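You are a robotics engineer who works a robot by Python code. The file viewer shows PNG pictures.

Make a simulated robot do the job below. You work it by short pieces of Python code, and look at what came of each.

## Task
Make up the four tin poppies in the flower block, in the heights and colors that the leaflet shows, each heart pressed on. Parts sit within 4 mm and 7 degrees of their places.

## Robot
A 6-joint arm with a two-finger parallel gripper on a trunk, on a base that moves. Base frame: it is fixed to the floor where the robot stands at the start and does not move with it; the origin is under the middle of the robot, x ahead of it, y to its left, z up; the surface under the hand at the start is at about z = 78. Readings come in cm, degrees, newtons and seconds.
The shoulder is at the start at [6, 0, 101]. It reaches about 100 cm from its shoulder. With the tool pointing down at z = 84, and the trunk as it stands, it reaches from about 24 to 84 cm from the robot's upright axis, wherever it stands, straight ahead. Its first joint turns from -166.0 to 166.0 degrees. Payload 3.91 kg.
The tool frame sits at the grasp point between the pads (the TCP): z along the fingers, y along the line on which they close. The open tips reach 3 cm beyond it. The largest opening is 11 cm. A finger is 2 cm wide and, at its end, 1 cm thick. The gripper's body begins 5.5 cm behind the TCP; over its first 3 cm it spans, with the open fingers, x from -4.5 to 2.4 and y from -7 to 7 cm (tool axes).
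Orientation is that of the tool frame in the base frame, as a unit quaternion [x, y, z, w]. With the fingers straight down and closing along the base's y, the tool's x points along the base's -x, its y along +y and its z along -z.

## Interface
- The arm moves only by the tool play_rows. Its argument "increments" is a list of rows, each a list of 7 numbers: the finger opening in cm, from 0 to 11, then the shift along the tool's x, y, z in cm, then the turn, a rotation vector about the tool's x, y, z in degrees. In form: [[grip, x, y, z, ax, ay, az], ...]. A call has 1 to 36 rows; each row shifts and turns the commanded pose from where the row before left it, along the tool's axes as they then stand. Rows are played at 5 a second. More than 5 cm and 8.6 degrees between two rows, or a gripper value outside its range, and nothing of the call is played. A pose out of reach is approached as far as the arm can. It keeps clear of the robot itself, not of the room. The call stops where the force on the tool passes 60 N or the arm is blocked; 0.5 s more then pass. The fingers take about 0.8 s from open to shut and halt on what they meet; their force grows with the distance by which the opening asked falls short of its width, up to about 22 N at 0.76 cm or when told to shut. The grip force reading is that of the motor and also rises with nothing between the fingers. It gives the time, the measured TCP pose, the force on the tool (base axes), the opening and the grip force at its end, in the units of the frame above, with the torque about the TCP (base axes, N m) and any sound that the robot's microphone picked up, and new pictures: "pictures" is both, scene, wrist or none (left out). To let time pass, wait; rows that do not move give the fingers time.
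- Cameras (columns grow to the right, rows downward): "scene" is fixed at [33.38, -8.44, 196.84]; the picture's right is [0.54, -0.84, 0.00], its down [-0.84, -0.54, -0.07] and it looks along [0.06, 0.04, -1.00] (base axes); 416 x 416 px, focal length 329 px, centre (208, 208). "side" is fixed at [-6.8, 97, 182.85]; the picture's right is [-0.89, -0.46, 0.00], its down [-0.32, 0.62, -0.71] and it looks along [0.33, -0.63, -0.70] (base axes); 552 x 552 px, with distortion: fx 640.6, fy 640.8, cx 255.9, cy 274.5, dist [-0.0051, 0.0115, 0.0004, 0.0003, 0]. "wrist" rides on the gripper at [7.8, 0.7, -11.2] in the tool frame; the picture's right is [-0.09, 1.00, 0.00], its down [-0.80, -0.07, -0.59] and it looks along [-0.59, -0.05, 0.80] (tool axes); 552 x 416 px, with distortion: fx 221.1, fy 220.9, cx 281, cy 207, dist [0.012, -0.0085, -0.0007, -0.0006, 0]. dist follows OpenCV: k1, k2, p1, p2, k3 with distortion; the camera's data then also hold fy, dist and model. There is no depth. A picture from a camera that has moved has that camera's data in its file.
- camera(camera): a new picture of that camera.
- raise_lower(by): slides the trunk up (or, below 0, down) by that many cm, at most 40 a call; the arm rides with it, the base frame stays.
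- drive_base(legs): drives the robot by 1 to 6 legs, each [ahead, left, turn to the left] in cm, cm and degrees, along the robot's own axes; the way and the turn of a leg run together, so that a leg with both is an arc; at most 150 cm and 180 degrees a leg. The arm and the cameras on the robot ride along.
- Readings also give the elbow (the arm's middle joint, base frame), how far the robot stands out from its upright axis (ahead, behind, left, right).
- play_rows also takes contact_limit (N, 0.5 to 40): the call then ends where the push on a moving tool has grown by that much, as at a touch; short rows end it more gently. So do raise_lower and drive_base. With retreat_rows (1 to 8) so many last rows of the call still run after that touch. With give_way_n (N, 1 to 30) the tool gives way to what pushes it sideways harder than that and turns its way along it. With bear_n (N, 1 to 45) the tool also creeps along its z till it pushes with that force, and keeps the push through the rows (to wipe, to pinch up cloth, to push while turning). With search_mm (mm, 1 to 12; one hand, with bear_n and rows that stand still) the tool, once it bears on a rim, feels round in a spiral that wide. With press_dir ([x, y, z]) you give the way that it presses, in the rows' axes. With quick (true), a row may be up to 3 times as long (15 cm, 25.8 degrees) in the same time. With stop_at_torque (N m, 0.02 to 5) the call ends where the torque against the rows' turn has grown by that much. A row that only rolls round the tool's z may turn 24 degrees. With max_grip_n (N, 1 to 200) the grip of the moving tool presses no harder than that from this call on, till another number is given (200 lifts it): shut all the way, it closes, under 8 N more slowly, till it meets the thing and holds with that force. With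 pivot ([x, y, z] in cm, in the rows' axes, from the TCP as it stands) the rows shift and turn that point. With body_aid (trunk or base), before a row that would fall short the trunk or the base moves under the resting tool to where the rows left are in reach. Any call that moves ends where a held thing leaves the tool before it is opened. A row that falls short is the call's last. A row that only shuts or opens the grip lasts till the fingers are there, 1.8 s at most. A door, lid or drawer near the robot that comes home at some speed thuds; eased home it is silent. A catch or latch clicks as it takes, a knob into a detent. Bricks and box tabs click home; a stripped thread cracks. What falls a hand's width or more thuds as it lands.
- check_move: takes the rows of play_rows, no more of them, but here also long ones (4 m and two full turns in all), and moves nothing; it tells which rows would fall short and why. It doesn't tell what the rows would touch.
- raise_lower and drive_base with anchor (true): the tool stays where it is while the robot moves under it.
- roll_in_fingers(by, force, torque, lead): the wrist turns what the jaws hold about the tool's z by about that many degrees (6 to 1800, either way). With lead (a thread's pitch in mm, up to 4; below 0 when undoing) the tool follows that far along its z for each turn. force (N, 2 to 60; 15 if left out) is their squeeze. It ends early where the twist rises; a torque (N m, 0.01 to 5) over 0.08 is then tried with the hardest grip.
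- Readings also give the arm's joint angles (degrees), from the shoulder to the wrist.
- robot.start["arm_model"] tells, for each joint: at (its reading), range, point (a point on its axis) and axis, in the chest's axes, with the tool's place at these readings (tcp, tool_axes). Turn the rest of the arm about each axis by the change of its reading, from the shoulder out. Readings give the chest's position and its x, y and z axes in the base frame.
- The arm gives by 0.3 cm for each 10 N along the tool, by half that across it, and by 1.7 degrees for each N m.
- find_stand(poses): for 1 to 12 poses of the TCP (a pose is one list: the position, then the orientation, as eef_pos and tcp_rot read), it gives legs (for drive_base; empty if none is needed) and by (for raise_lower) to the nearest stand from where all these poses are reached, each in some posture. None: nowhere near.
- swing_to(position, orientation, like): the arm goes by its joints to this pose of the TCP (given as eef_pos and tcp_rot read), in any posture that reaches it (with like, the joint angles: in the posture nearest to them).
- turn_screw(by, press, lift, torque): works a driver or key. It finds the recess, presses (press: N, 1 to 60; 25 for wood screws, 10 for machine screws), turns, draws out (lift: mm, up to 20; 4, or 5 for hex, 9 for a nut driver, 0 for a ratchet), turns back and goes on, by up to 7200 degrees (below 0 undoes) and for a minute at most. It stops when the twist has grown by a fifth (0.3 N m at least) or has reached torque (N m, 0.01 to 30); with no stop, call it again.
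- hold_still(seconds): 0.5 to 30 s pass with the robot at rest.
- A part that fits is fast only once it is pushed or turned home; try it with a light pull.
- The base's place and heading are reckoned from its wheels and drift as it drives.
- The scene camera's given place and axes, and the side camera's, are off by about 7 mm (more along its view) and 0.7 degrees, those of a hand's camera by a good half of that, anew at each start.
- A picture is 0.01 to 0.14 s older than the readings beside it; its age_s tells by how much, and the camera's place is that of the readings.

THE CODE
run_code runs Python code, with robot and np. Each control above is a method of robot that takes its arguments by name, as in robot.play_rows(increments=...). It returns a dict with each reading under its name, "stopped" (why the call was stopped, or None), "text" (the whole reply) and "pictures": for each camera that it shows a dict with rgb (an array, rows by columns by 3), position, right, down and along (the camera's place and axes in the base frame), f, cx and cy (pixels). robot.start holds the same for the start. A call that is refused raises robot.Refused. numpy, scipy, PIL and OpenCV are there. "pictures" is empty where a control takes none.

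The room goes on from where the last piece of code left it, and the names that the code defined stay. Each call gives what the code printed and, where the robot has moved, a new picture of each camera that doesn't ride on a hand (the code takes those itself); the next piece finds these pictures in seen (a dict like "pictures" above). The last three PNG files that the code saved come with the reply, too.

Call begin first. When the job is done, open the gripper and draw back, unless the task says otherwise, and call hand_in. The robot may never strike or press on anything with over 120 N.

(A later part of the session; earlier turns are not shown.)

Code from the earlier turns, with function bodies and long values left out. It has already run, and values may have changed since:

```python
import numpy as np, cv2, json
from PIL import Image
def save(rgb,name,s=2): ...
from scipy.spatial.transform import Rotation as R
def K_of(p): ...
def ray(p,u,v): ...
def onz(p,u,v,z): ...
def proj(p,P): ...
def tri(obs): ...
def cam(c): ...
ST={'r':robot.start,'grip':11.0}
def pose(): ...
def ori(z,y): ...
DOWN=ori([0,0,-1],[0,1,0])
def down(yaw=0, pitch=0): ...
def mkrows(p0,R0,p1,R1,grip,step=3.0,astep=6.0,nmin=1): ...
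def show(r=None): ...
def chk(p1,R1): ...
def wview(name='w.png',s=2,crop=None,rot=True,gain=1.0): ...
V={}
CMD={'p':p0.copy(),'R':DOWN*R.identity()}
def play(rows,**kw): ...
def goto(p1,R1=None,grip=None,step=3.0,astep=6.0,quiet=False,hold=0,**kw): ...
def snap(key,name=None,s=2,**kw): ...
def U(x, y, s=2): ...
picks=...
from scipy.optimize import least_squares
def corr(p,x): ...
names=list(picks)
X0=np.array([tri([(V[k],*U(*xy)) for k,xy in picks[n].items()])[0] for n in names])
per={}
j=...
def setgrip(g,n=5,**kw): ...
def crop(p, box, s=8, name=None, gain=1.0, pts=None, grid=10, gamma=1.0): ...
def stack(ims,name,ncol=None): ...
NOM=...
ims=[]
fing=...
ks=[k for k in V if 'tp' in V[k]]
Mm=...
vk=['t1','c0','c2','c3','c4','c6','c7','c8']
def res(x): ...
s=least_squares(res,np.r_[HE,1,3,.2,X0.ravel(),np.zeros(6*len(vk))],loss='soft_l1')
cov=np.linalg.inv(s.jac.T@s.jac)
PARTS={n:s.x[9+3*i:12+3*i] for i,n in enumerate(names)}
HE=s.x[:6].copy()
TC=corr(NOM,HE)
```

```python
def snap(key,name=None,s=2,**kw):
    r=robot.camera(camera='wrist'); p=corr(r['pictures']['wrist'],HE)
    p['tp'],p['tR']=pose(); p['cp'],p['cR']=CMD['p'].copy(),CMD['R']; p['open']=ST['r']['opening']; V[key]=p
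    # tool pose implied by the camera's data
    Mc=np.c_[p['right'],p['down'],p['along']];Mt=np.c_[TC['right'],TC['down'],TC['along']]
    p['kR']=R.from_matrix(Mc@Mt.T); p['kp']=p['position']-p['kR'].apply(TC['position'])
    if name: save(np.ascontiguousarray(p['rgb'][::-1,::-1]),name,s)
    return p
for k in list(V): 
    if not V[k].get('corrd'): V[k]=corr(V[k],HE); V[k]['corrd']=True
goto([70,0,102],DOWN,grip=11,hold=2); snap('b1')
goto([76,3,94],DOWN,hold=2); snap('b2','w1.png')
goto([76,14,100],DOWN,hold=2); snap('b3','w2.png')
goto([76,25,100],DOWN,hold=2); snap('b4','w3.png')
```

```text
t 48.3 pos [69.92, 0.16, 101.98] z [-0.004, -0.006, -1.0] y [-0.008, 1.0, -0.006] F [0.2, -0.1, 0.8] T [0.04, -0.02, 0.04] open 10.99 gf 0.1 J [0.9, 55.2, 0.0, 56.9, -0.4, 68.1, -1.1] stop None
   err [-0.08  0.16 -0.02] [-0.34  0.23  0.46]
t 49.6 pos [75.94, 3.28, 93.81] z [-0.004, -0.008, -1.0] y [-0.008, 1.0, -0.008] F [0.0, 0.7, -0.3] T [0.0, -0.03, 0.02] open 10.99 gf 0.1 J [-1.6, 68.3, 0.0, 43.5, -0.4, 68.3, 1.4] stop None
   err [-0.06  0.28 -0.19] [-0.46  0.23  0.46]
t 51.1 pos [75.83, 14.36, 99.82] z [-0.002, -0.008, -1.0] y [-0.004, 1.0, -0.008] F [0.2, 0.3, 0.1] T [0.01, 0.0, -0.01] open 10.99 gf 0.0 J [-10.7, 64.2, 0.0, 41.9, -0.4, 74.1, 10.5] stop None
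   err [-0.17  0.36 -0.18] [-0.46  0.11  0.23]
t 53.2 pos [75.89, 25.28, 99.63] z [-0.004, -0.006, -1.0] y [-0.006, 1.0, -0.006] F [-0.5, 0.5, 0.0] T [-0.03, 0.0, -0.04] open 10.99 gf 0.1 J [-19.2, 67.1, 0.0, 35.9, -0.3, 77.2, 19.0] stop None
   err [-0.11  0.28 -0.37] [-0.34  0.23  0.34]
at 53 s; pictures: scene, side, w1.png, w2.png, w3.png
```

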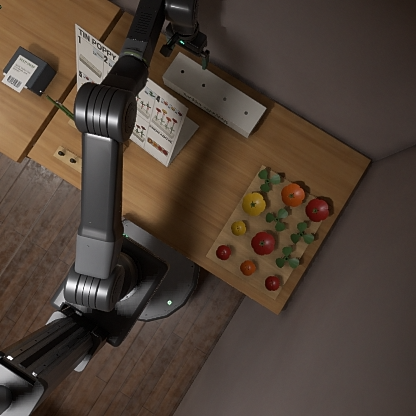

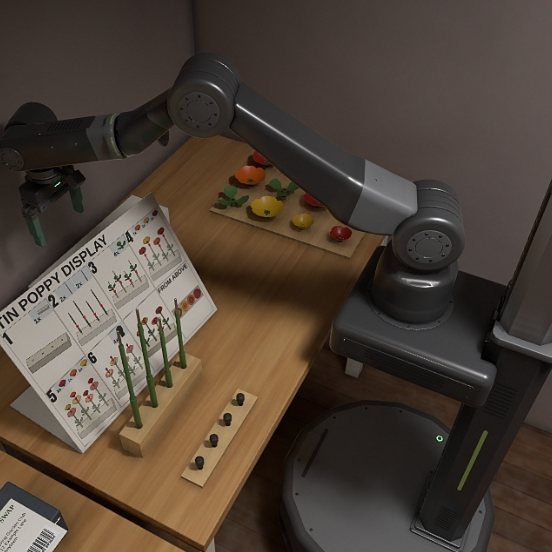

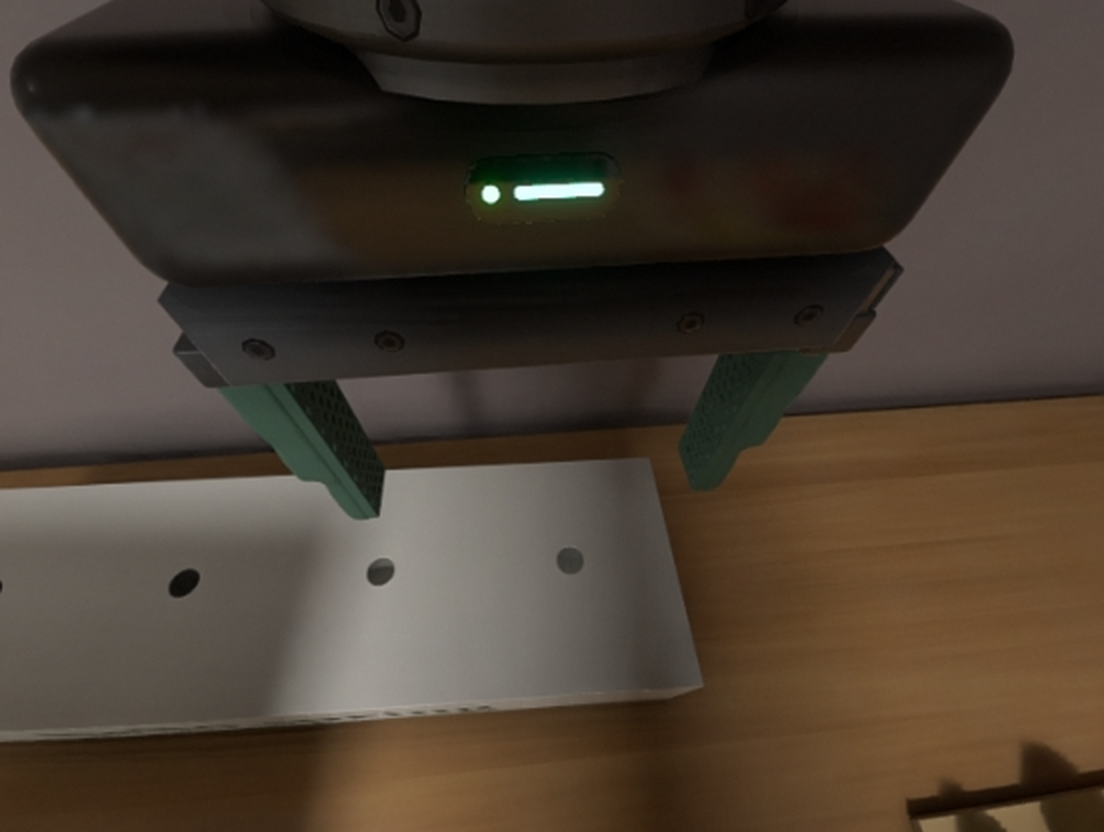

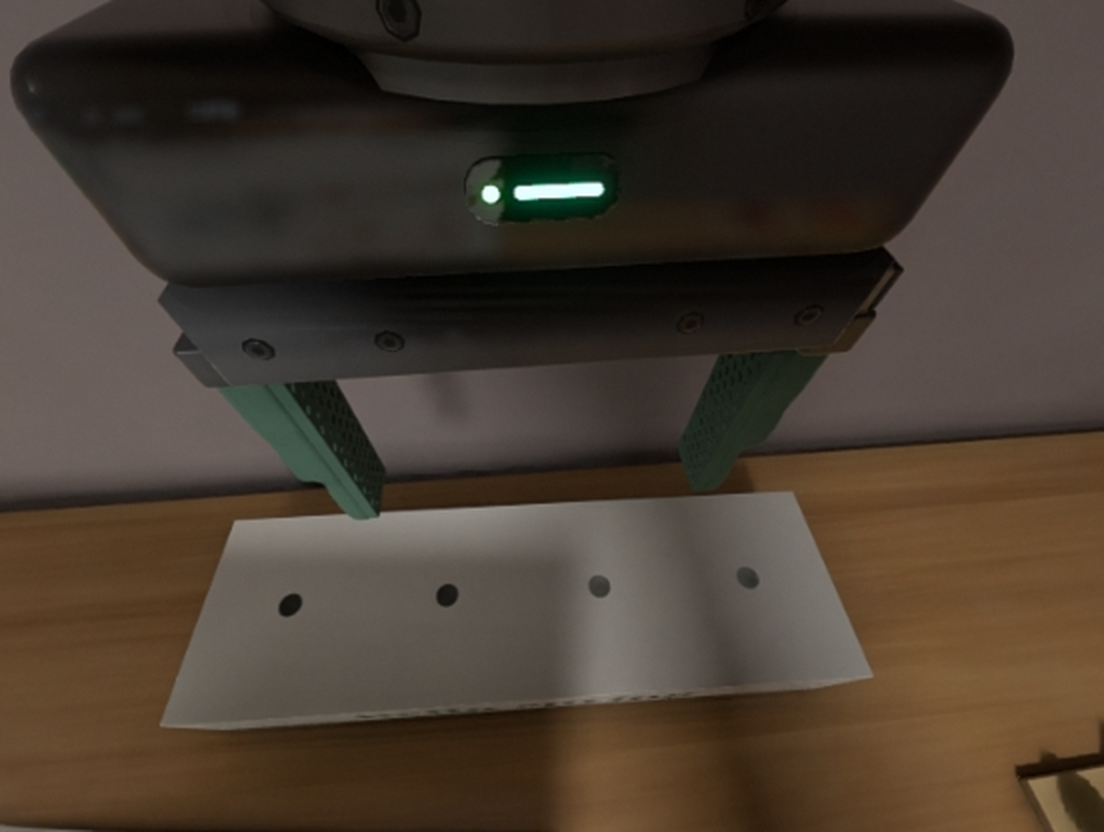

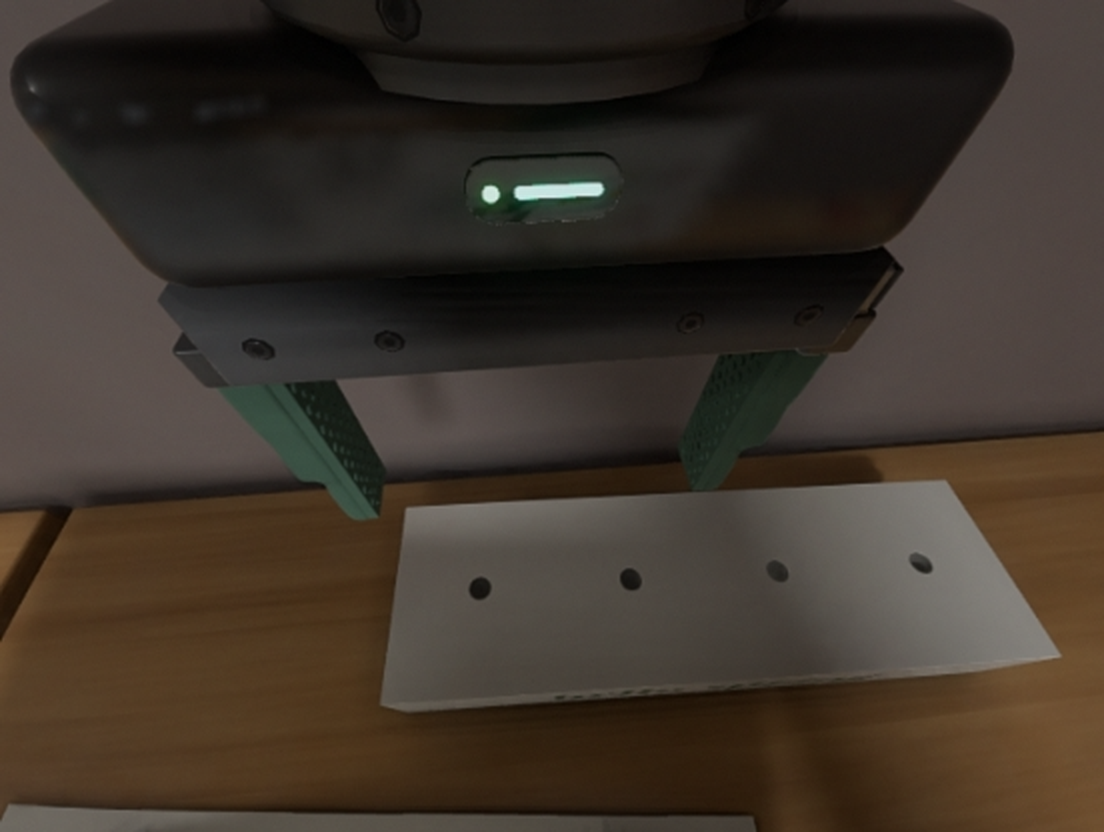

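```python
def blob(p,uv,r=12,dark=True):
    u,v=[int(round(a)) for a in uv]
    g=p['rgb'][v-r:v+r+1,u-r:u+r+1].astype(float).mean(2)
    yy,xx=np.mgrid[-r:r+1,-r:r+1];rr=np.hypot(xx,yy)
    ring=(rr>r-2.5)
    A=np.c_[np.ones(ring.sum()),xx[ring],yy[ring]];c=np.linalg.lstsq(A,g[ring],rcond=None)[0]
    q=g/(c[0]+c[1]*xx+c[2]*yy)
    inner=np.percentile(q[rr<3],80)
    Q=cv2.resize(q.astype(np.float32),None,fx=8,fy=8,interpolation=cv2.INTER_CUBIC)
    m=(Q<(1+inner)/2).astype(np.uint8)
    cs,_=cv2.findContours(m,cv2.RETR_EXTERNAL,cv2.CHAIN_APPROX_NONE);c=max(cs,key=cv2.contourArea)
    (x,y),(a,b),an=cv2.fitEllipse(c)
    return (x+.5)/8-.5+u-r,(y+.5)/8-.5+v-r,a/8,b/8
hp={1:{'b3':(290,604),'b4':(480,588)},2:{'b2':(184,582),'b3':(447,595),'b4':(630,579)},3:{'b2':(381,571),'b3':(599,586),'b4':(777,571)},4:{'b2':(570,560),'b3':(748,577),'b4':(921,563)}}
H={}
for h,d in hp.items():
    obs=[]
    for k,xy in d.items():
        b=blob(V[k],U(*xy)); obs.append((V[k],b[0],b[1])); print(h,k,np.array(b),np.array(U(*xy)))
    H[h],e=tri(obs); print(h,H[h],e,[onz(*o,84.0) for o in obs])
for n,d in {'fr':{'b2':(703,686),'b3':(873,677),'b4':(1060,656)},'br':{'b2':(650,459),'b3':(793,492),'b4':(946,480)},'fl':{'b3':(161,725),'b4':(381,705)},'bl':{'b3':(234,521),'b4':(406,508)},'frb':{'b2':(668,699),'b3':(818,688)}}.items():
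    print(n,tri([(V[k],*U(*xy)) for k,xy in d.items()]))
for k in ['b1','b2','b3','b4']: print(V[k]['tp'],V[k]['kp'],np.degrees((V[k]['tR']*V[k]['kR'].inv()).as_rotvec()))
print(onz(V['b3'],*U(550,472),78),onz(V['c6'],*U(946,360),78),onz(V['c6'],*U(924,820),78))
```

```text
1 b3 [406.32 112.89   9.41  13.17] [406.25 113.25]
1 b4 [311.45 121.17  10.44  11.34] [311.25 121.25]
1 [75.61 28.6  84.38] [0.11, 0.11] [array([75.84, 28.8 , 84.  ]), array([75.6 , 28.64, 84.  ])]
2 b2 [459.45 123.85  10.95  17.48] [459.25 124.25]
2 b3 [327.9  117.8   10.31  11.69] [327.75 117.75]
2 b4 [236.17 125.64   9.84  11.57] [236.25 125.75]
2 [75.46 19.67 84.11] [0.04, 0.1, 0.13] [array([75.54, 19.73, 84.  ]), array([75.58, 19.73, 84.  ]), array([75.36, 19.63, 84.  ])]
3 b2 [361.23 129.38  12.08  14.75] [360.75 129.75]
3 b3 [251.75 122.19  10.24  11.23] [251.75 122.25]
3 b4 [162.69 129.7    8.75  12.31] [162.75 129.75]
3 [75.21 10.65 84.04] [0.04, 0.08, 0.12] [array([75.27, 10.66, 84.  ]), array([75.31, 10.65, 84.  ]), array([75.1 , 10.64, 84.  ])]
4 b2 [266.46 135.03  12.94  13.71] [266.25 135.25]
4 b3 [177.52 126.44   9.28  12.22] [177.25 126.75]
4 b4 [ 90.95 133.67   7.95  13.4 ] [ 90.75 133.75]
4 [74.98  1.59 83.97] [0.07, 0.07, 0.14] [array([75.05,  1.59, 84.  ]), array([75.05,  1.6 , 84.  ]), array([74.84,  1.66, 84.  ])]
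fr (array([69.37, -3.35, 83.78]), [0.06, 0.04, 0.1])
br (array([80.32, -3.64, 83.93]), [0.06, 0.07, 0.12])
fl (array([70.32, 33.57, 84.47]), [0.12, 0.12])
bl (array([81.06, 33.33, 84.47]), [0.14, 0.14])
frb (array([69.37, -3.19, 78.23]), [0.02, 0.02])
[ 69.92   0.16 101.98] [ 69.96   0.18 101.91] [0.09 0.01 0.17]
[75.94  3.28 93.81] [75.88  3.17 93.94] [0.04 0.01 0.1 ]
[75.83 14.36 99.82] [75.87 14.37 99.91] [-0.07 -0.03 -0.05]
[75.89 25.28 99.63] [75.77 25.25 99.69] [ 0.07 -0.02  0.02]
[86.62 12.33 78.  ] [ 86.22 -45.9   78.  ] [ 50.2  -46.06  78.  ]
at 53 s; pictures: none, as the robot has not moved
```

```python
def play(rows,**kw):
    r=robot.play_rows(increments=rows,**kw); ST['r']=r; ST['grip']=rows[-1][0]
    CMD['p'],CMD['R']=pose()
    return r
def goto(p1,R1=None,grip=None,step=3.0,astep=6.0,quiet=False,hold=2,**kw):
    p0,R0=pose()
    if R1 is None: R1=R0
    if grip is None: grip=ST['grip']
    rows=mkrows(p0,R0,p1,R1,grip,step,astep)+[[float(grip),0,0,0,0,0,0]]*hold
    for i in range(0,len(rows),36):
        r=play(rows[i:i+36],**kw)
        if r['stopped']: print('STOPPED',r['stopped']); break
    if not quiet: show()
    return r
goto([74,20,116],DOWN)
goto([42,30,117],DOWN); snap('s1','w1.png')
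goto([41,43,117],DOWN); snap('s2','w2.png')
goto([41,42,117],down(80)); snap('s3','w3.png')
```

```text
t 55.0 pos [73.97, 20.0, 116.2] z [0.004, -0.002, -1.0] y [0.004, 1.0, -0.002] F [-0.9, -1.0, 0.2] T [0.01, 0.01, -0.03] open 10.99 gf 0.0 J [-15.5, 54.9, 0.0, 33.6, -0.1, 91.2, 15.6] stop None
t 58.6 pos [41.97, 30.04, 117.04] z [0.002, 0.002, -1.0] y [-0.0, 1.0, 0.002] F [-0.4, -0.8, -0.7] T [-0.02, -0.02, -0.02] open 10.99 gf 0.0 J [-40.4, 19.0, 0.0, 90.6, 0.1, 70.2, 40.5] stop None
t 60.5 pos [41.09, 42.86, 116.93] z [-0.004, -0.004, -1.0] y [-0.006, 1.0, -0.004] F [-0.6, -0.3, -0.2] T [-0.01, 0.01, 0.0] open 10.99 gf 0.0 J [-52.5, 28.1, 0.0, 77.9, 0.2, 74.2, 52.2] stop None
t 63.8 pos [40.7, 41.91, 116.99] z [0.002, 0.004, -1.0] y [-0.985, 0.173, -0.001] F [-0.5, 0.2, 0.5] T [-0.01, 0.01, -0.02] open 10.99 gf 0.1 J [-52.0, 26.9, 0.0, 79.6, 0.2, 73.1, -27.9] stop None
at 64 s; pictures: scene, side, w1.png, w2.png, w3.png
```

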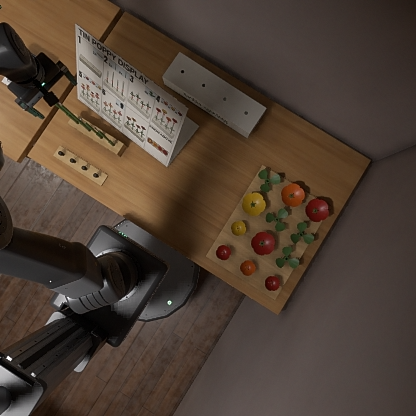

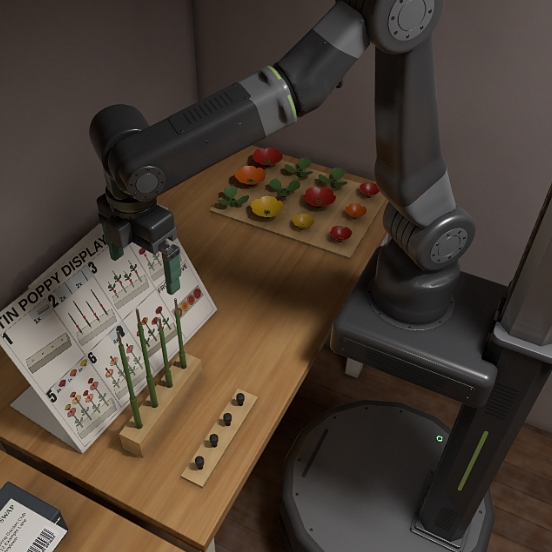

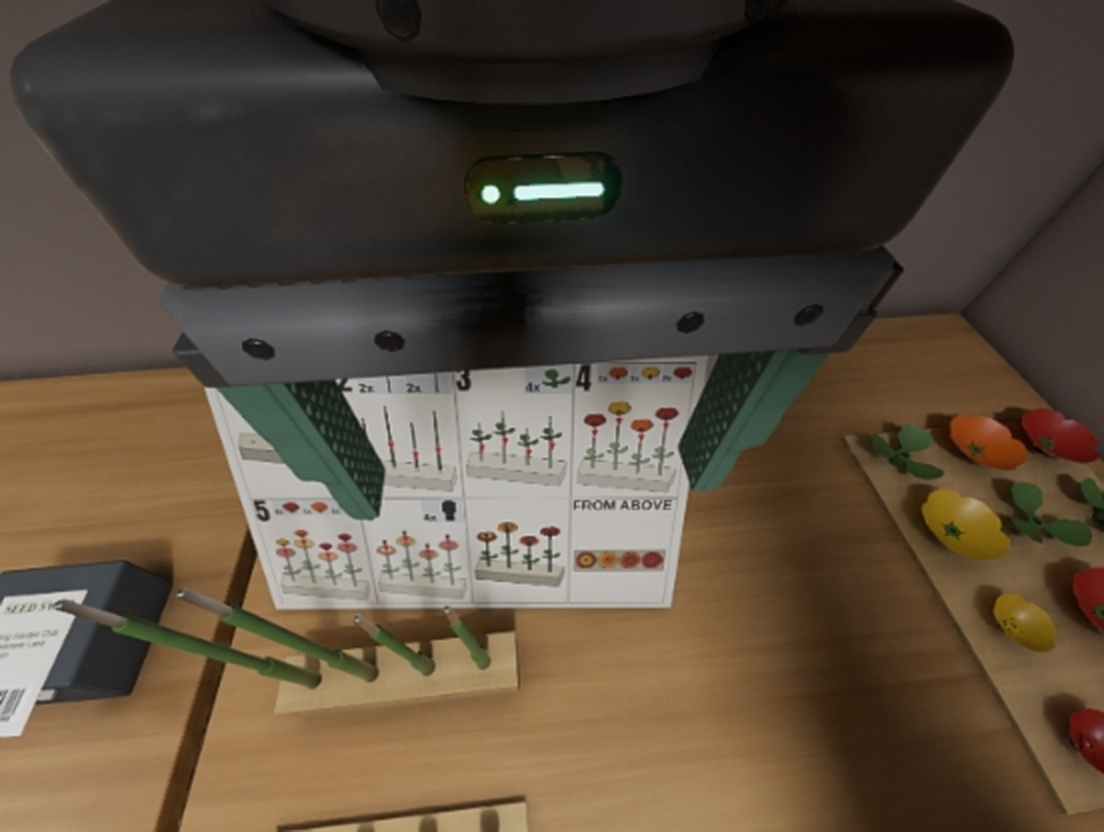

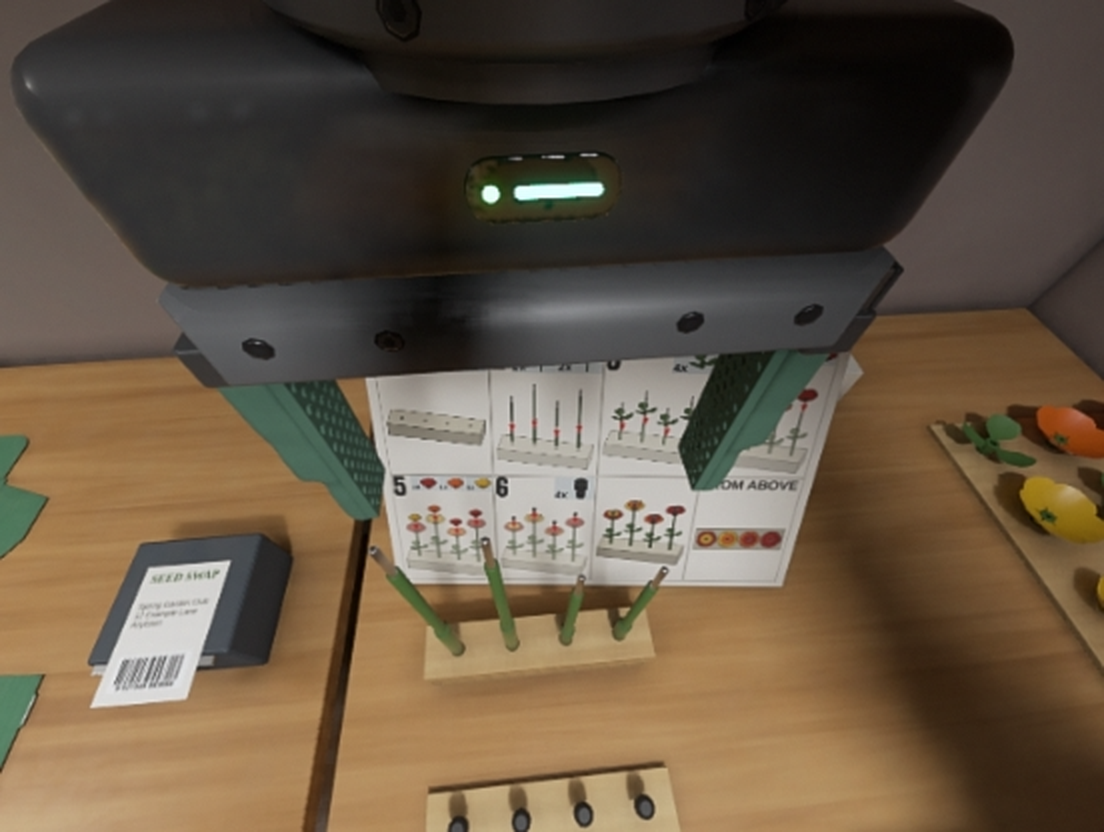

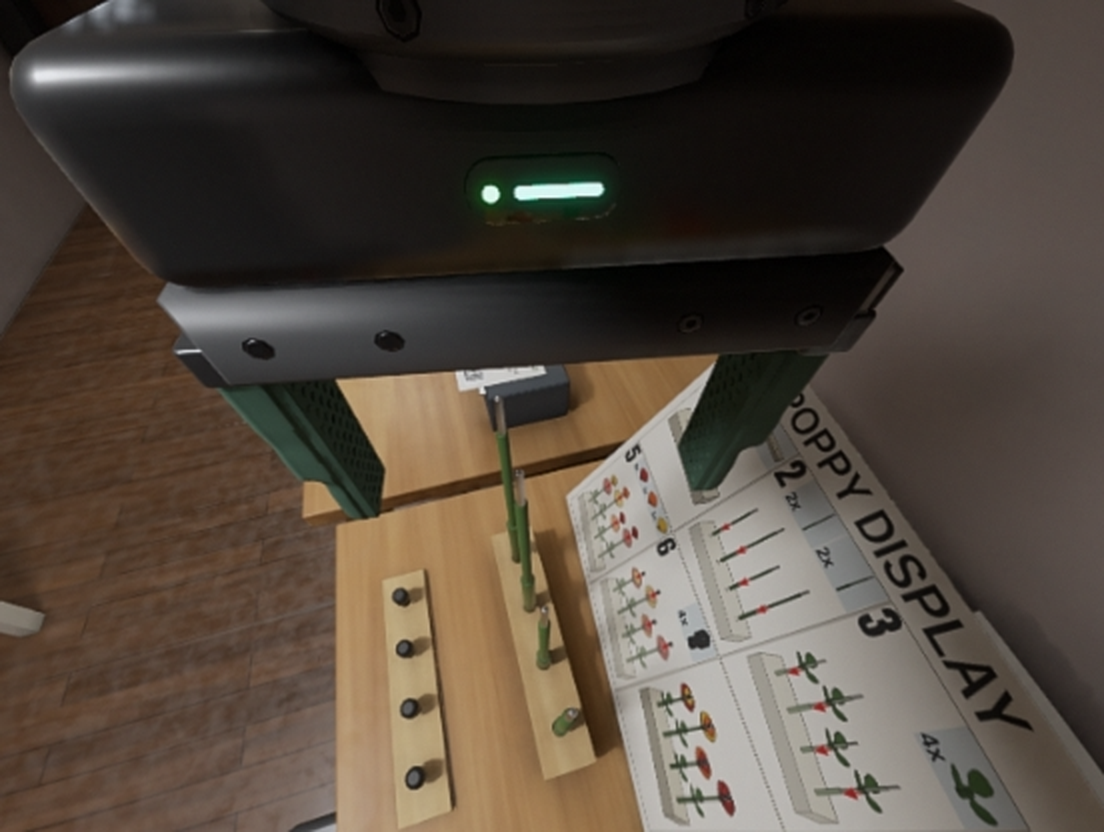

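```python
sp={'A tip':{'s1':(61,604),'s2':(374,551),'s3':(499,399)},'B tip':{'s1':(183,593),'s2':(485,542),'s3':(519,473)},'C tip':{'s1':(358,619),'s2':(581,579),'s3':(545,608)},'D tip':{'s1':(447,610),'s2':(665,571),'s3':(574,714)},
'A sh':{'s1':(121,625),'s2':(394,574),'s3':(502,433)},'B sh':{'s1':(229,615),'s2':(491,565),'s3':(522,503)},'C sh':{'s1':(380,636),'s2':(577,594)},'D sh':{'s1':(456,624),'s2':(653,586)},
'A base':{'s1':(315,681),'s2':(459,649),'s3':(517,557)},'B base':{'s1':(371,675),'s2':(512,644),'s3':(529,606)},'C base':{'s1':(428,668),'s2':(566,639),'s3':(543,664)},'D base':{'s1':(483,662),'s2':(619,634),'s3':(559,729)},
'A col':{'s1':(270,668),'s2':(441,628)},'B col':{'s1':(336,660),'s2':(507,620)},
'K1':{'s2':(458,826),'s3':(399,596)},'K2':{'s2':(520,820),'s3':(403,649)},'K3':{'s2':(583,814),'s3':(408,709)},'K4':{'s2':(645,807),'s3':(414,778)}}
SP={}
for n,d in sp.items():
    SP[n],e=tri([(V[k],*U(*xy)) for k,xy in d.items()]); print(n,SP[n],e)
crop(V['s1'],(290,60,530,130),5,'a.png')
```

```text
A tip [ 40.71  50.17 108.98] [0.05, 0.02, 0.05]
B tip [ 40.69  45.21 108.95] [0.03, 0.01, 0.02]
C tip [ 40.7   40.28 101.81] [0.01, 0.02, 0.03]
D tip [ 40.71  35.22 101.88] [0.1, 0.02, 0.12]
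A sh [ 40.64  50.15 105.63] [0.1, 0.06, 0.04]
B sh [ 40.7   45.25 105.42] [0.12, 0.08, 0.05]
C sh [40.68 40.21 97.9 ] [0.16, 0.16]
D sh [40.64 35.31 98.75] [0.06, 0.06]
A base [40.6  50.12 83.17] [0.09, 0.09, 0.03]
B base [40.6  45.25 83.04] [0.09, 0.09, 0.08]
C base [40.61 40.2  83.01] [0.08, 0.09, 0.15]
D base [40.59 35.24 83.19] [0.09, 0.08, 0.15]
A col [40.81 50.4  90.78] [0.21, 0.21]
B col [40.73 45.19 91.74] [0.22, 0.22]
K1 [28.36 50.07 81.67] [0.2, 0.2]
K2 [28.21 45.25 81.04] [0.22, 0.22]
K3 [28.17 40.23 80.99] [0.17, 0.17]
K4 [28.2  35.23 81.13] [0.13, 0.13]
at 64 s; pictures: a.png
```

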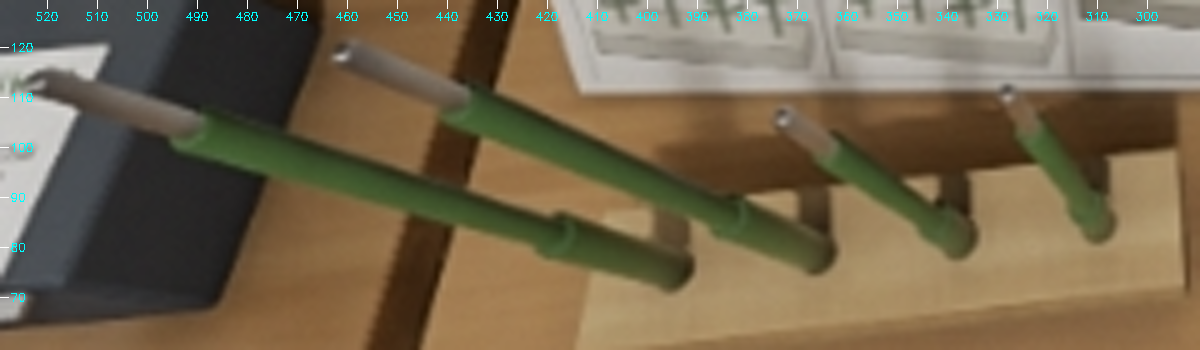

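```python
def best(p):
    # fused tool pose from the arm reading and the camera's data
    return (p['tp']+p['kp'])/2, R.from_quat([p['tR'].as_quat(),p['kR'].as_quat()]).mean()
def tcam(p):
    q=dict(TC); q['rgb']=p['rgb']; return q
def rel(dp,grip=None,hold=2,step=1.0,drot=None,**kw):
    # small shift given in base axes
    p0,R0=pose()
    g=ST['grip'] if grip is None else grip
    R1=R0 if drot is None else R.from_rotvec(np.radians(drot))*R0
    rows=mkrows(p0,R0,p0+np.array(dp,float),R1,g,step,3)+[[float(g),0,0,0,0,0,0]]*hold
    return play(rows,**kw)
def settle(P,Rt,key='tmp',tol=0.12,atol=0.25,n=3):
    for i in range(n+1):
        p=snap(key); bp,bR=best(p)
        e=np.array(P)-bp; er=np.degrees((Rt*bR.inv()).as_rotvec())
        if (np.linalg.norm(e)<tol and np.linalg.norm(er)<atol) or i==n: break
        rel(e,drot=er,hold=3)
    print('settled',i,bp,e,er); return p
goto([40.7,35.2,117],DOWN,grip=2.5)
goto([40.68,35.23,106.5],DOWN)
p=settle([40.68,35.23,106.5],DOWN,'g')
axis=np.array([[0,0,z] for z in np.arange(0,24,1.0)])
crop(p,(230,60,340,230),6,'a.png',gain=1.5,pts=[(proj(TC,axis),(255,0,0),1),(proj(p,SP['D tip']),(0,0,255))])
```

```text
t 67.1 pos [40.71, 35.31, 116.9] z [-0.004, -0.002, -1.0] y [0.004, 1.0, -0.002] F [-0.1, 0.1, -0.1] T [-0.01, 0.01, -0.02] open 2.54 gf 0.0 J [-46.7, 21.7, 0.0, 87.0, 0.0, 71.4, 47.0] stop None
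t 68.7 pos [40.88, 35.18, 106.49] z [0.004, 0.002, -1.0] y [0.004, 1.0, 0.002] F [0.0, -0.7, 0.0] T [-0.01, -0.02, 0.01] open 2.54 gf 0.0 J [-46.6, 29.8, 0.0, 95.3, -0.2, 54.6, 46.9] stop None
settled 3 [ 40.75  35.35 106.56] [-0.07 -0.12 -0.06] [ 0.21  0.14 -0.3 ]
at 71 s; pictures: scene, side, a.png
```

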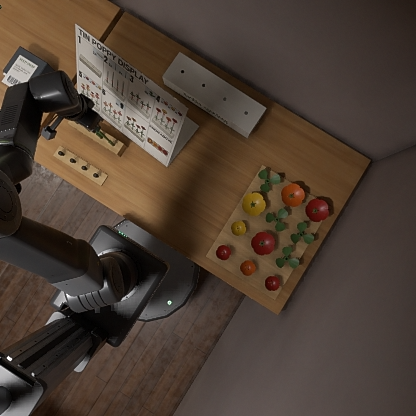

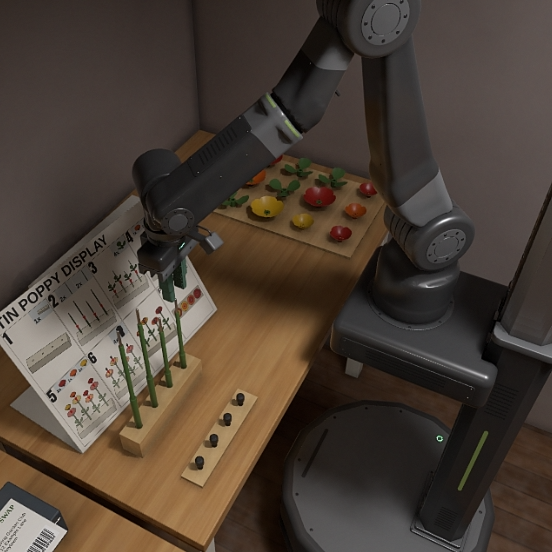

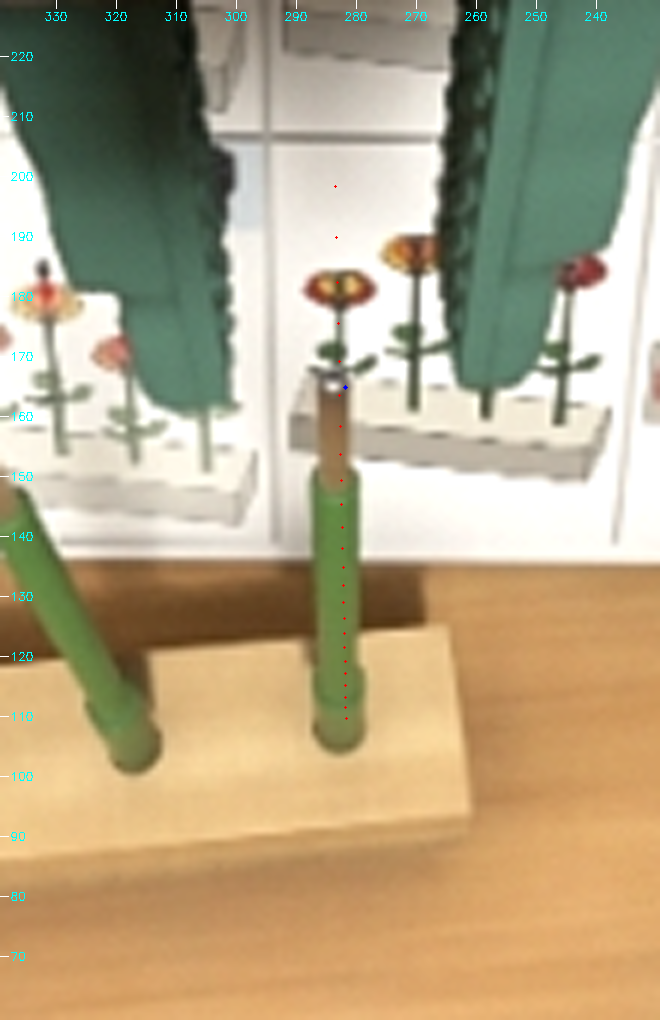

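```python
def shift(a,b,box):
    u0,v0,u1,v1=box
    A=cv2.cvtColor(a['rgb'],cv2.COLOR_RGB2GRAY).astype(np.float32);B=cv2.cvtColor(b['rgb'],cv2.COLOR_RGB2GRAY).astype(np.float32)
    Wm=np.array([[1,0,u0],[0,1,v0]],np.float32)
    _,Wm=cv2.findTransformECC(A[v0:v1,u0:u1],B,Wm,cv2.MOTION_TRANSLATION,(3,100,1e-5),None,1)
    return Wm[:,2]-[u0,v0]
ref=snap('ref')
for d in [[0,0,0]]*3+[[0,.1,0],[0,.1,0],[0,-.1,0],[0,-.1,0],[.1,0,0],[.1,0,0],[-.1,0,0],[-.1,0,0],[0,0,0]]:
    rel(d,hold=3); p=snap('tmp')
    print(d,shift(ref,p,(250,90,330,140)),p['tp'],p['kp'],np.degrees((p['tR']*DOWN.inv()).as_rotvec()),np.degrees((p['kR']*DOWN.inv()).as_rotvec()))
```

```text
[0, 0, 0] [-0.02 -0.02] [ 40.76  35.38 106.54] [ 40.74  35.31 106.58] [-0.23 -0.11  0.34] [-0.19 -0.16  0.24]
[0, 0, 0] [-0.01 -0.01] [ 40.76  35.38 106.54] [ 40.74  35.31 106.58] [-0.23 -0.11  0.34] [-0.19 -0.16  0.24]
[0, 0, 0] [-0.01 -0.02] [ 40.76  35.38 106.54] [ 40.74  35.31 106.58] [-0.23 -0.11  0.34] [-0.19 -0.16  0.24]
[0, 0.1, 0] [-0.77  0.45] [ 40.7   35.32 106.38] [ 40.71  35.3  106.61] [-0.23 -0.11  0.34] [-0.24 -0.15  0.24]
[0, 0.1, 0] [-1.22  0.52] [ 40.68  35.37 106.43] [ 40.69  35.35 106.66] [-0.23 -0.11  0.34] [-0.23 -0.16  0.24]
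[0, -0.1, 0] [-0.7   0.18] [ 40.74  35.3  106.4 ] [ 40.75  35.27 106.63] [-0.23 -0.11  0.34] [-0.23 -0.15  0.24]
[0, -0.1, 0] [-0.1   0.35] [ 40.6   35.13 106.53] [ 40.63  35.21 106.55] [-0.23 -0.11  0.34] [-0.27 -0.14  0.2 ]
[0.1, 0, 0] [-0.23 -0.24] [ 40.77  35.14 106.45] [ 40.77  35.24 106.43] [-0.23 -0.11  0.34] [-0.29 -0.22  0.25]
[0.1, 0, 0] [-0.42 -1.02] [ 40.86  35.19 106.49] [ 40.94  35.26 106.53] [-0.23 -0.11  0.34] [-0.19 -0.27  0.08]
[-0.1, 0, 0] [-0.15 -0.49] [ 40.83  35.25 106.48] [ 40.78  35.31 106.48] [-0.23 -0.11  0.34] [-0.22 -0.13  0.28]
[-0.1, 0, 0] [-0.14  0.19] [ 40.69  35.35 106.53] [ 40.58  35.25 106.61] [-0.23 -0.11  0.34] [-0.27 -0.17  0.3 ]
[0, 0, 0] [-0.1  0.2] [ 40.69  35.35 106.53] [ 40.58  35.25 106.61] [-0.23 -0.11  0.34] [-0.27 -0.17  0.3 ]
at 82 s; pictures: scene, side
```

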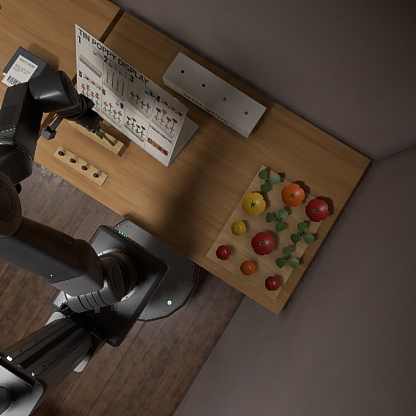

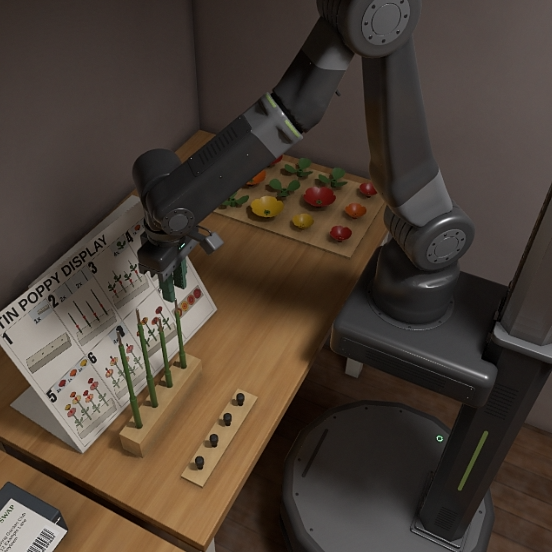

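```python
rel([0,0.04,0],drot=[0.22,0.15,0]); show()
r=goto([40.68,35.28,97.7],None,step=1.5,contact_limit=4)
p=snap('g1'); print(best(p)[0],np.degrees((best(p)[1]*DOWN.inv()).as_rotvec()))
axis=np.array([[0,0,z] for z in np.arange(-4,20,1.0)])
i1=crop(p,(240,100,330,250),6,gain=1.5,pts=[(proj(TC,axis),(255,0,0),1)])
stack([i1],'a.png')
```

```text
t 82.9 pos [40.69, 35.35, 106.53] z [0.002, -0.004, -1.0] y [-0.006, 1.0, -0.004] F [-0.3, -0.1, -0.6] T [0.01, 0.0, 0.02] open 2.54 gf 0.1 J [-46.8, 29.8, 0.0, 95.3, -0.2, 54.9, 46.7] stop None
t 87.0 pos [40.68, 35.25, 97.73] z [-0.002, 0.002, -1.0] y [-0.006, 1.0, 0.002] F [0.5, -0.4, 0.1] T [0.07, -0.01, 0.0] open 2.54 gf 0.1 J [-46.7, 39.3, 0.0, 98.8, 0.4, 41.8, 46.1] stop None
[40.65 35.28 97.71] [0.1  0.18 0.3 ]
at 87 s; pictures: scene, side, a.png
```

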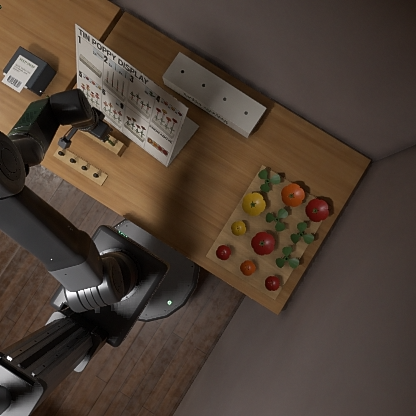

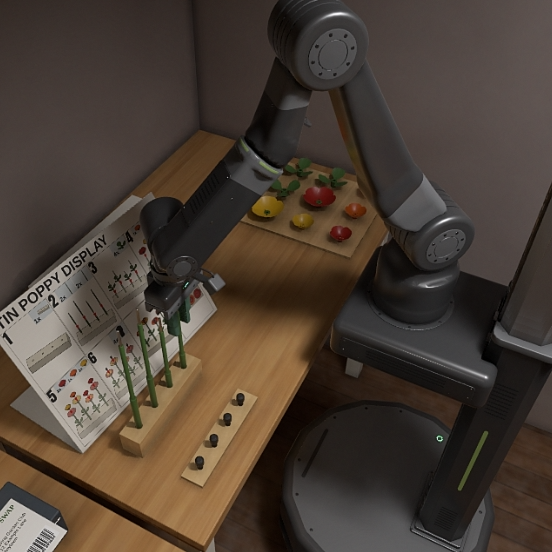

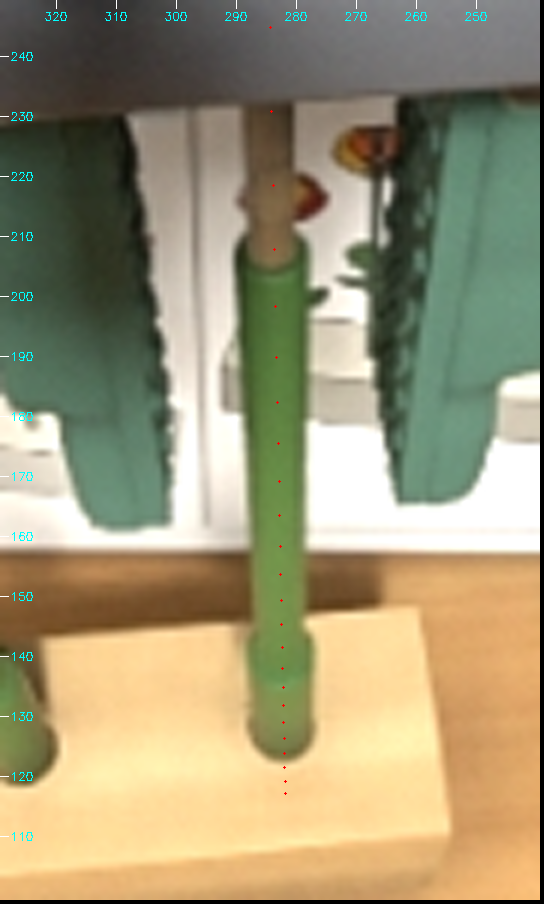

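```python
setgrip(1.2,3); r=setgrip(0,6); show()
pg=snap('g2')
r=rel([0,0,2.0],contact_limit=6); show()
p2=snap('g3')
r=rel([0,0,4.5],contact_limit=6,step=1.5); show()
p3=snap('g4')
stack([crop(q,(250,90,315,235),6,gain=1.5,pts=[(proj(TC,axis),(255,0,0),1)]) for q in (pg,p2,p3)],'a.png')
```

```text
t 90.5 pos [40.72, 35.21, 97.58] z [-0.004, -0.0, -1.0] y [-0.006, 1.0, 0.0] F [-0.1, -0.6, 0.2] T [0.0, 0.01, 0.03] open 0.72 gf 22.4 J [-46.7, 39.4, 0.0, 98.7, 0.4, 42.0, 46.2] stop None
t 91.8 pos [40.63, 35.28, 99.71] z [-0.004, -0.0, -1.0] y [-0.006, 1.0, 0.0] F [-0.8, -0.6, -0.2] T [0.01, 0.01, 0.0] open 0.72 gf 21.8 J [-46.6, 37.0, 0.0, 98.2, 0.3, 44.9, 46.1] stop None
t 94.2 pos [40.67, 35.22, 104.14] z [-0.004, -0.0, -1.0] y [-0.006, 1.0, 0.0] F [0.2, -0.2, -0.1] T [-0.04, 0.02, -0.04] open 0.72 gf 22.0 J [-46.6, 32.1, 0.0, 96.3, 0.3, 51.6, 46.2] stop None
at 94 s; pictures: scene, side, a.png
```

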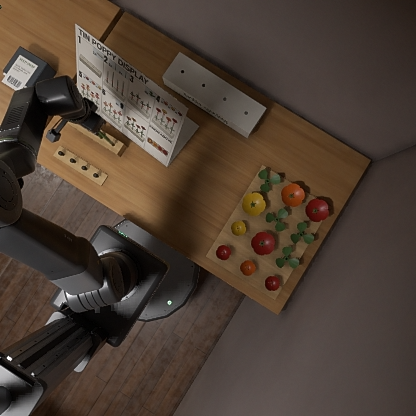

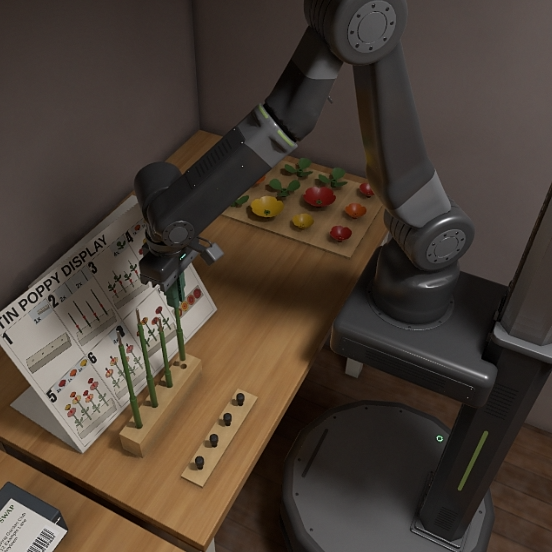

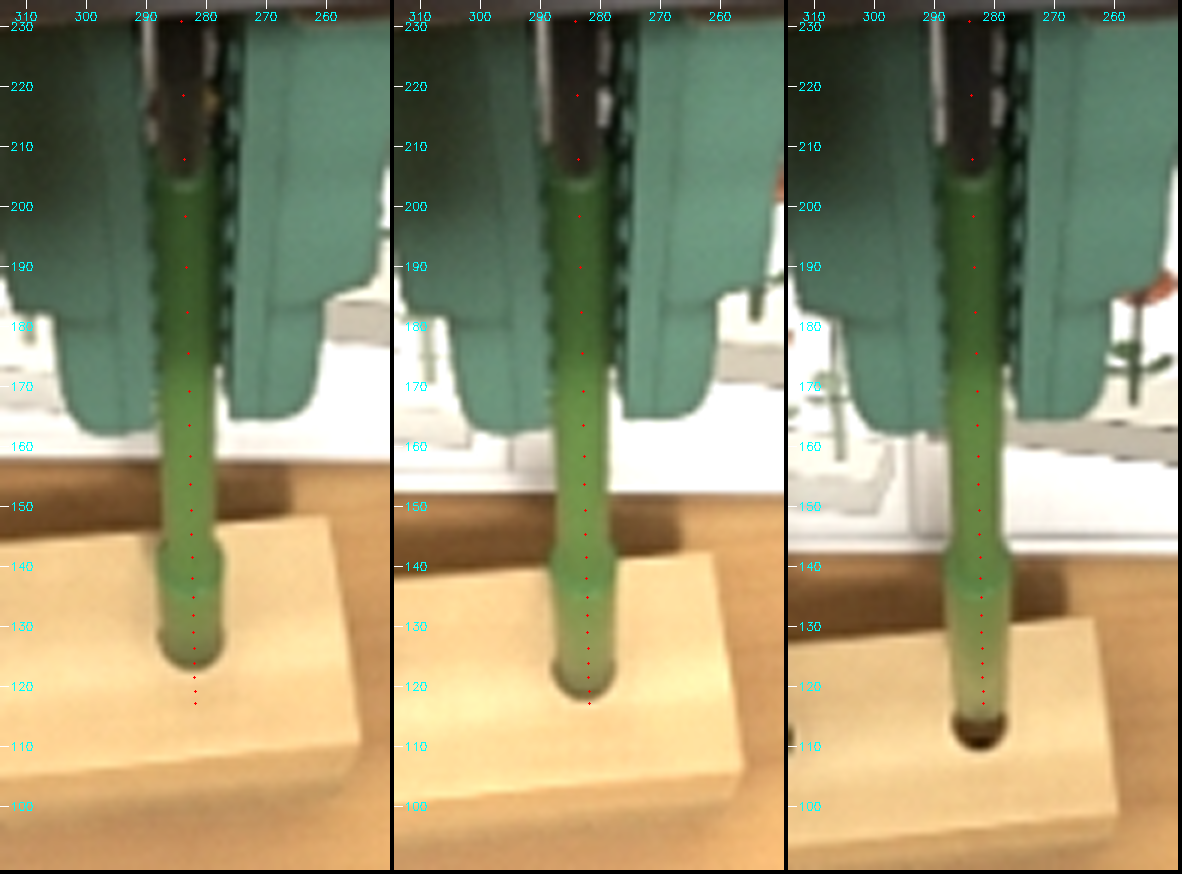

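```python
print('rack hole in tool',onz(TC,282.4,113.3,21.15), onz(TC,282.4,128,14.7))
goto([40.7,35.2,113],DOWN,quiet=True)
goto([38,6,113],DOWN,quiet=True)
goto([75.3,6,113],DOWN,quiet=True)
goto([75.65,28.66,113],DOWN)
goto([75.65,28.66,104.2],DOWN,step=1.5,contact_limit=4)
p=snap('i1'); print(best(p)[0],np.degrees((best(p)[1]*DOWN.inv()).as_rotvec()))
stack([crop(q,(262,95,302,145),14,gain=g,pts=[(proj(TC,[[0,0,18.7],[0,0,20.2]]),(255,0,0),2)],grid=5) for q,g in ((p3,1.3),(p,1.8))],'a.png')
```

```text
rack hole in tool [-0.04  0.07 21.15] [-0.1   0.02 14.7 ]
t 104.7 pos [75.75, 28.5, 113.09] z [0.002, -0.0, -1.0] y [0.002, 1.0, 0.0] F [0.0, -0.5, -0.2] T [-0.01, 0.0, 0.02] open 0.72 gf 22.0 J [-21.6, 62.7, 0.0, 23.2, 0.0, 93.9, 21.8] stop None
t 108.8 pos [75.67, 28.67, 104.19] z [-0.008, -0.006, -1.0] y [0.004, 1.0, -0.006] F [-0.1, 0.0, -0.5] T [-0.02, -0.01, -0.03] open 0.72 gf 22.2 J [-21.9, 65.9, 0.0, 31.1, -0.2, 83.4, 22.1] stop None
[ 75.63  28.69 104.16] [-0.36  0.45 -0.16]
at 109 s; pictures: scene, side, a.png
```

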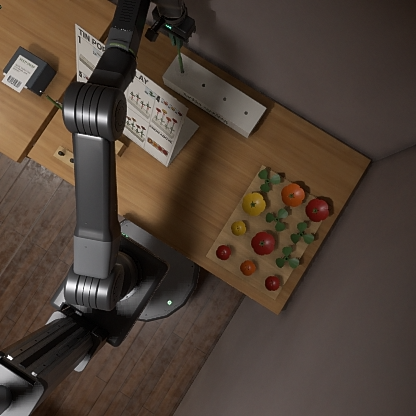

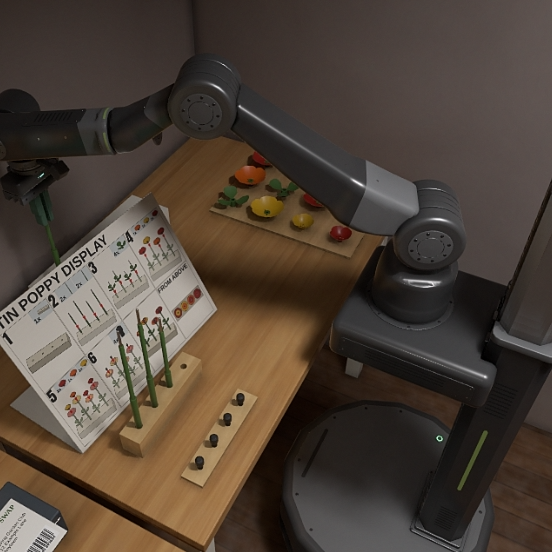

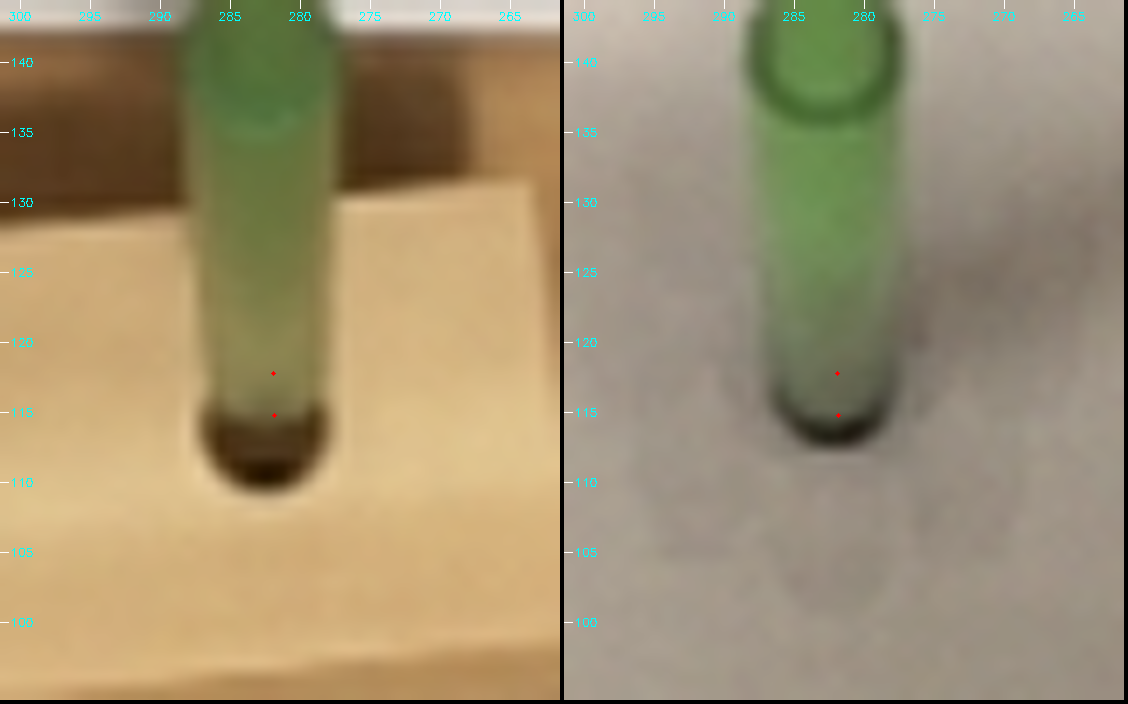

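```python
from scipy.ndimage import map_coordinates
def circ(c,r,a0=0,a1=360,n=40):
    a=np.radians(np.linspace(a0,a1,n)); return np.c_[c[0]+r*np.cos(a),c[1]+r*np.sin(a),np.full(n,c[2])]
def holefit(p,h,c0=(0,0),rad=0.65,span=75):
    # near rim of a dark hole, in the tool frame at depth h
    g=p['rgb'].astype(float).mean(2); c=np.array(c0,float)
    for it in range(3):
        pts=[]
        for a in np.radians(np.linspace(-span,span,21)):
            rr=np.linspace(rad-0.3,rad+0.45,46)
            P=np.c_[c[0]+rr*np.cos(a),c[1]+rr*np.sin(a),np.full(len(rr),h)]
            uv=proj(TC,P); val=map_coordinates(g,[uv[:,1],uv[:,0]],order=3)
            d=np.gradient(val); i=np.argmax(d[2:-2])+2
            pts.append(P[i,:2])
        pts=np.array(pts)
        s=least_squares(lambda x:np.linalg.norm(pts-x,axis=1)-rad,c,loss='soft_l1',f_scale=0.03); c=s.x
    return c,np.sqrt(np.mean(s.fun**2))
print('rack',holefit(p3,21.15,rad=0.62),holefit(p3,21.15,rad=0.65))
print('before',holefit(p,20.16))
rel([0,0,-0.7],drot=[0.33,-0.42,0.1],hold=3); show()
p=snap('i2'); bp,bR=best(p); print(bp,np.degrees((bR*DOWN.inv()).as_rotvec()))
c,e=holefit(p,bp[2]-84);print(c,e)
stack([crop(p,(262,95,302,145),14,gain=1.8,pts=[(proj(TC,circ([*c,bp[2]-84],.65)),(255,0,0),1),(proj(TC,circ([-.04,.07,18.7],.55)),(0,0,255),1)],grid=5)],'a.png')
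```

```text
rack (array([-0.15,  0.08]), np.float64(0.010874289765845957)) (array([-0.18,  0.08]), np.float64(0.011471052459514179))
before (array([-0.35,  0.01]), np.float64(0.009318835270840401))
t 109.6 pos [75.63, 28.83, 103.34] z [0.006, 0.002, -1.0] y [-0.006, 1.0, 0.002] F [0.6, 0.3, -0.3] T [-0.03, 0.02, -0.03] open 0.72 gf 22.1 J [-21.9, 65.7, 0.0, 32.7, -0.1, 81.3, 21.5] stop None
[ 75.62  28.82 103.41] [ 0.05 -0.27  0.33]
[-0.17 -0.11] 0.014229543650322037
at 110 s; pictures: scene, side, a.png
```

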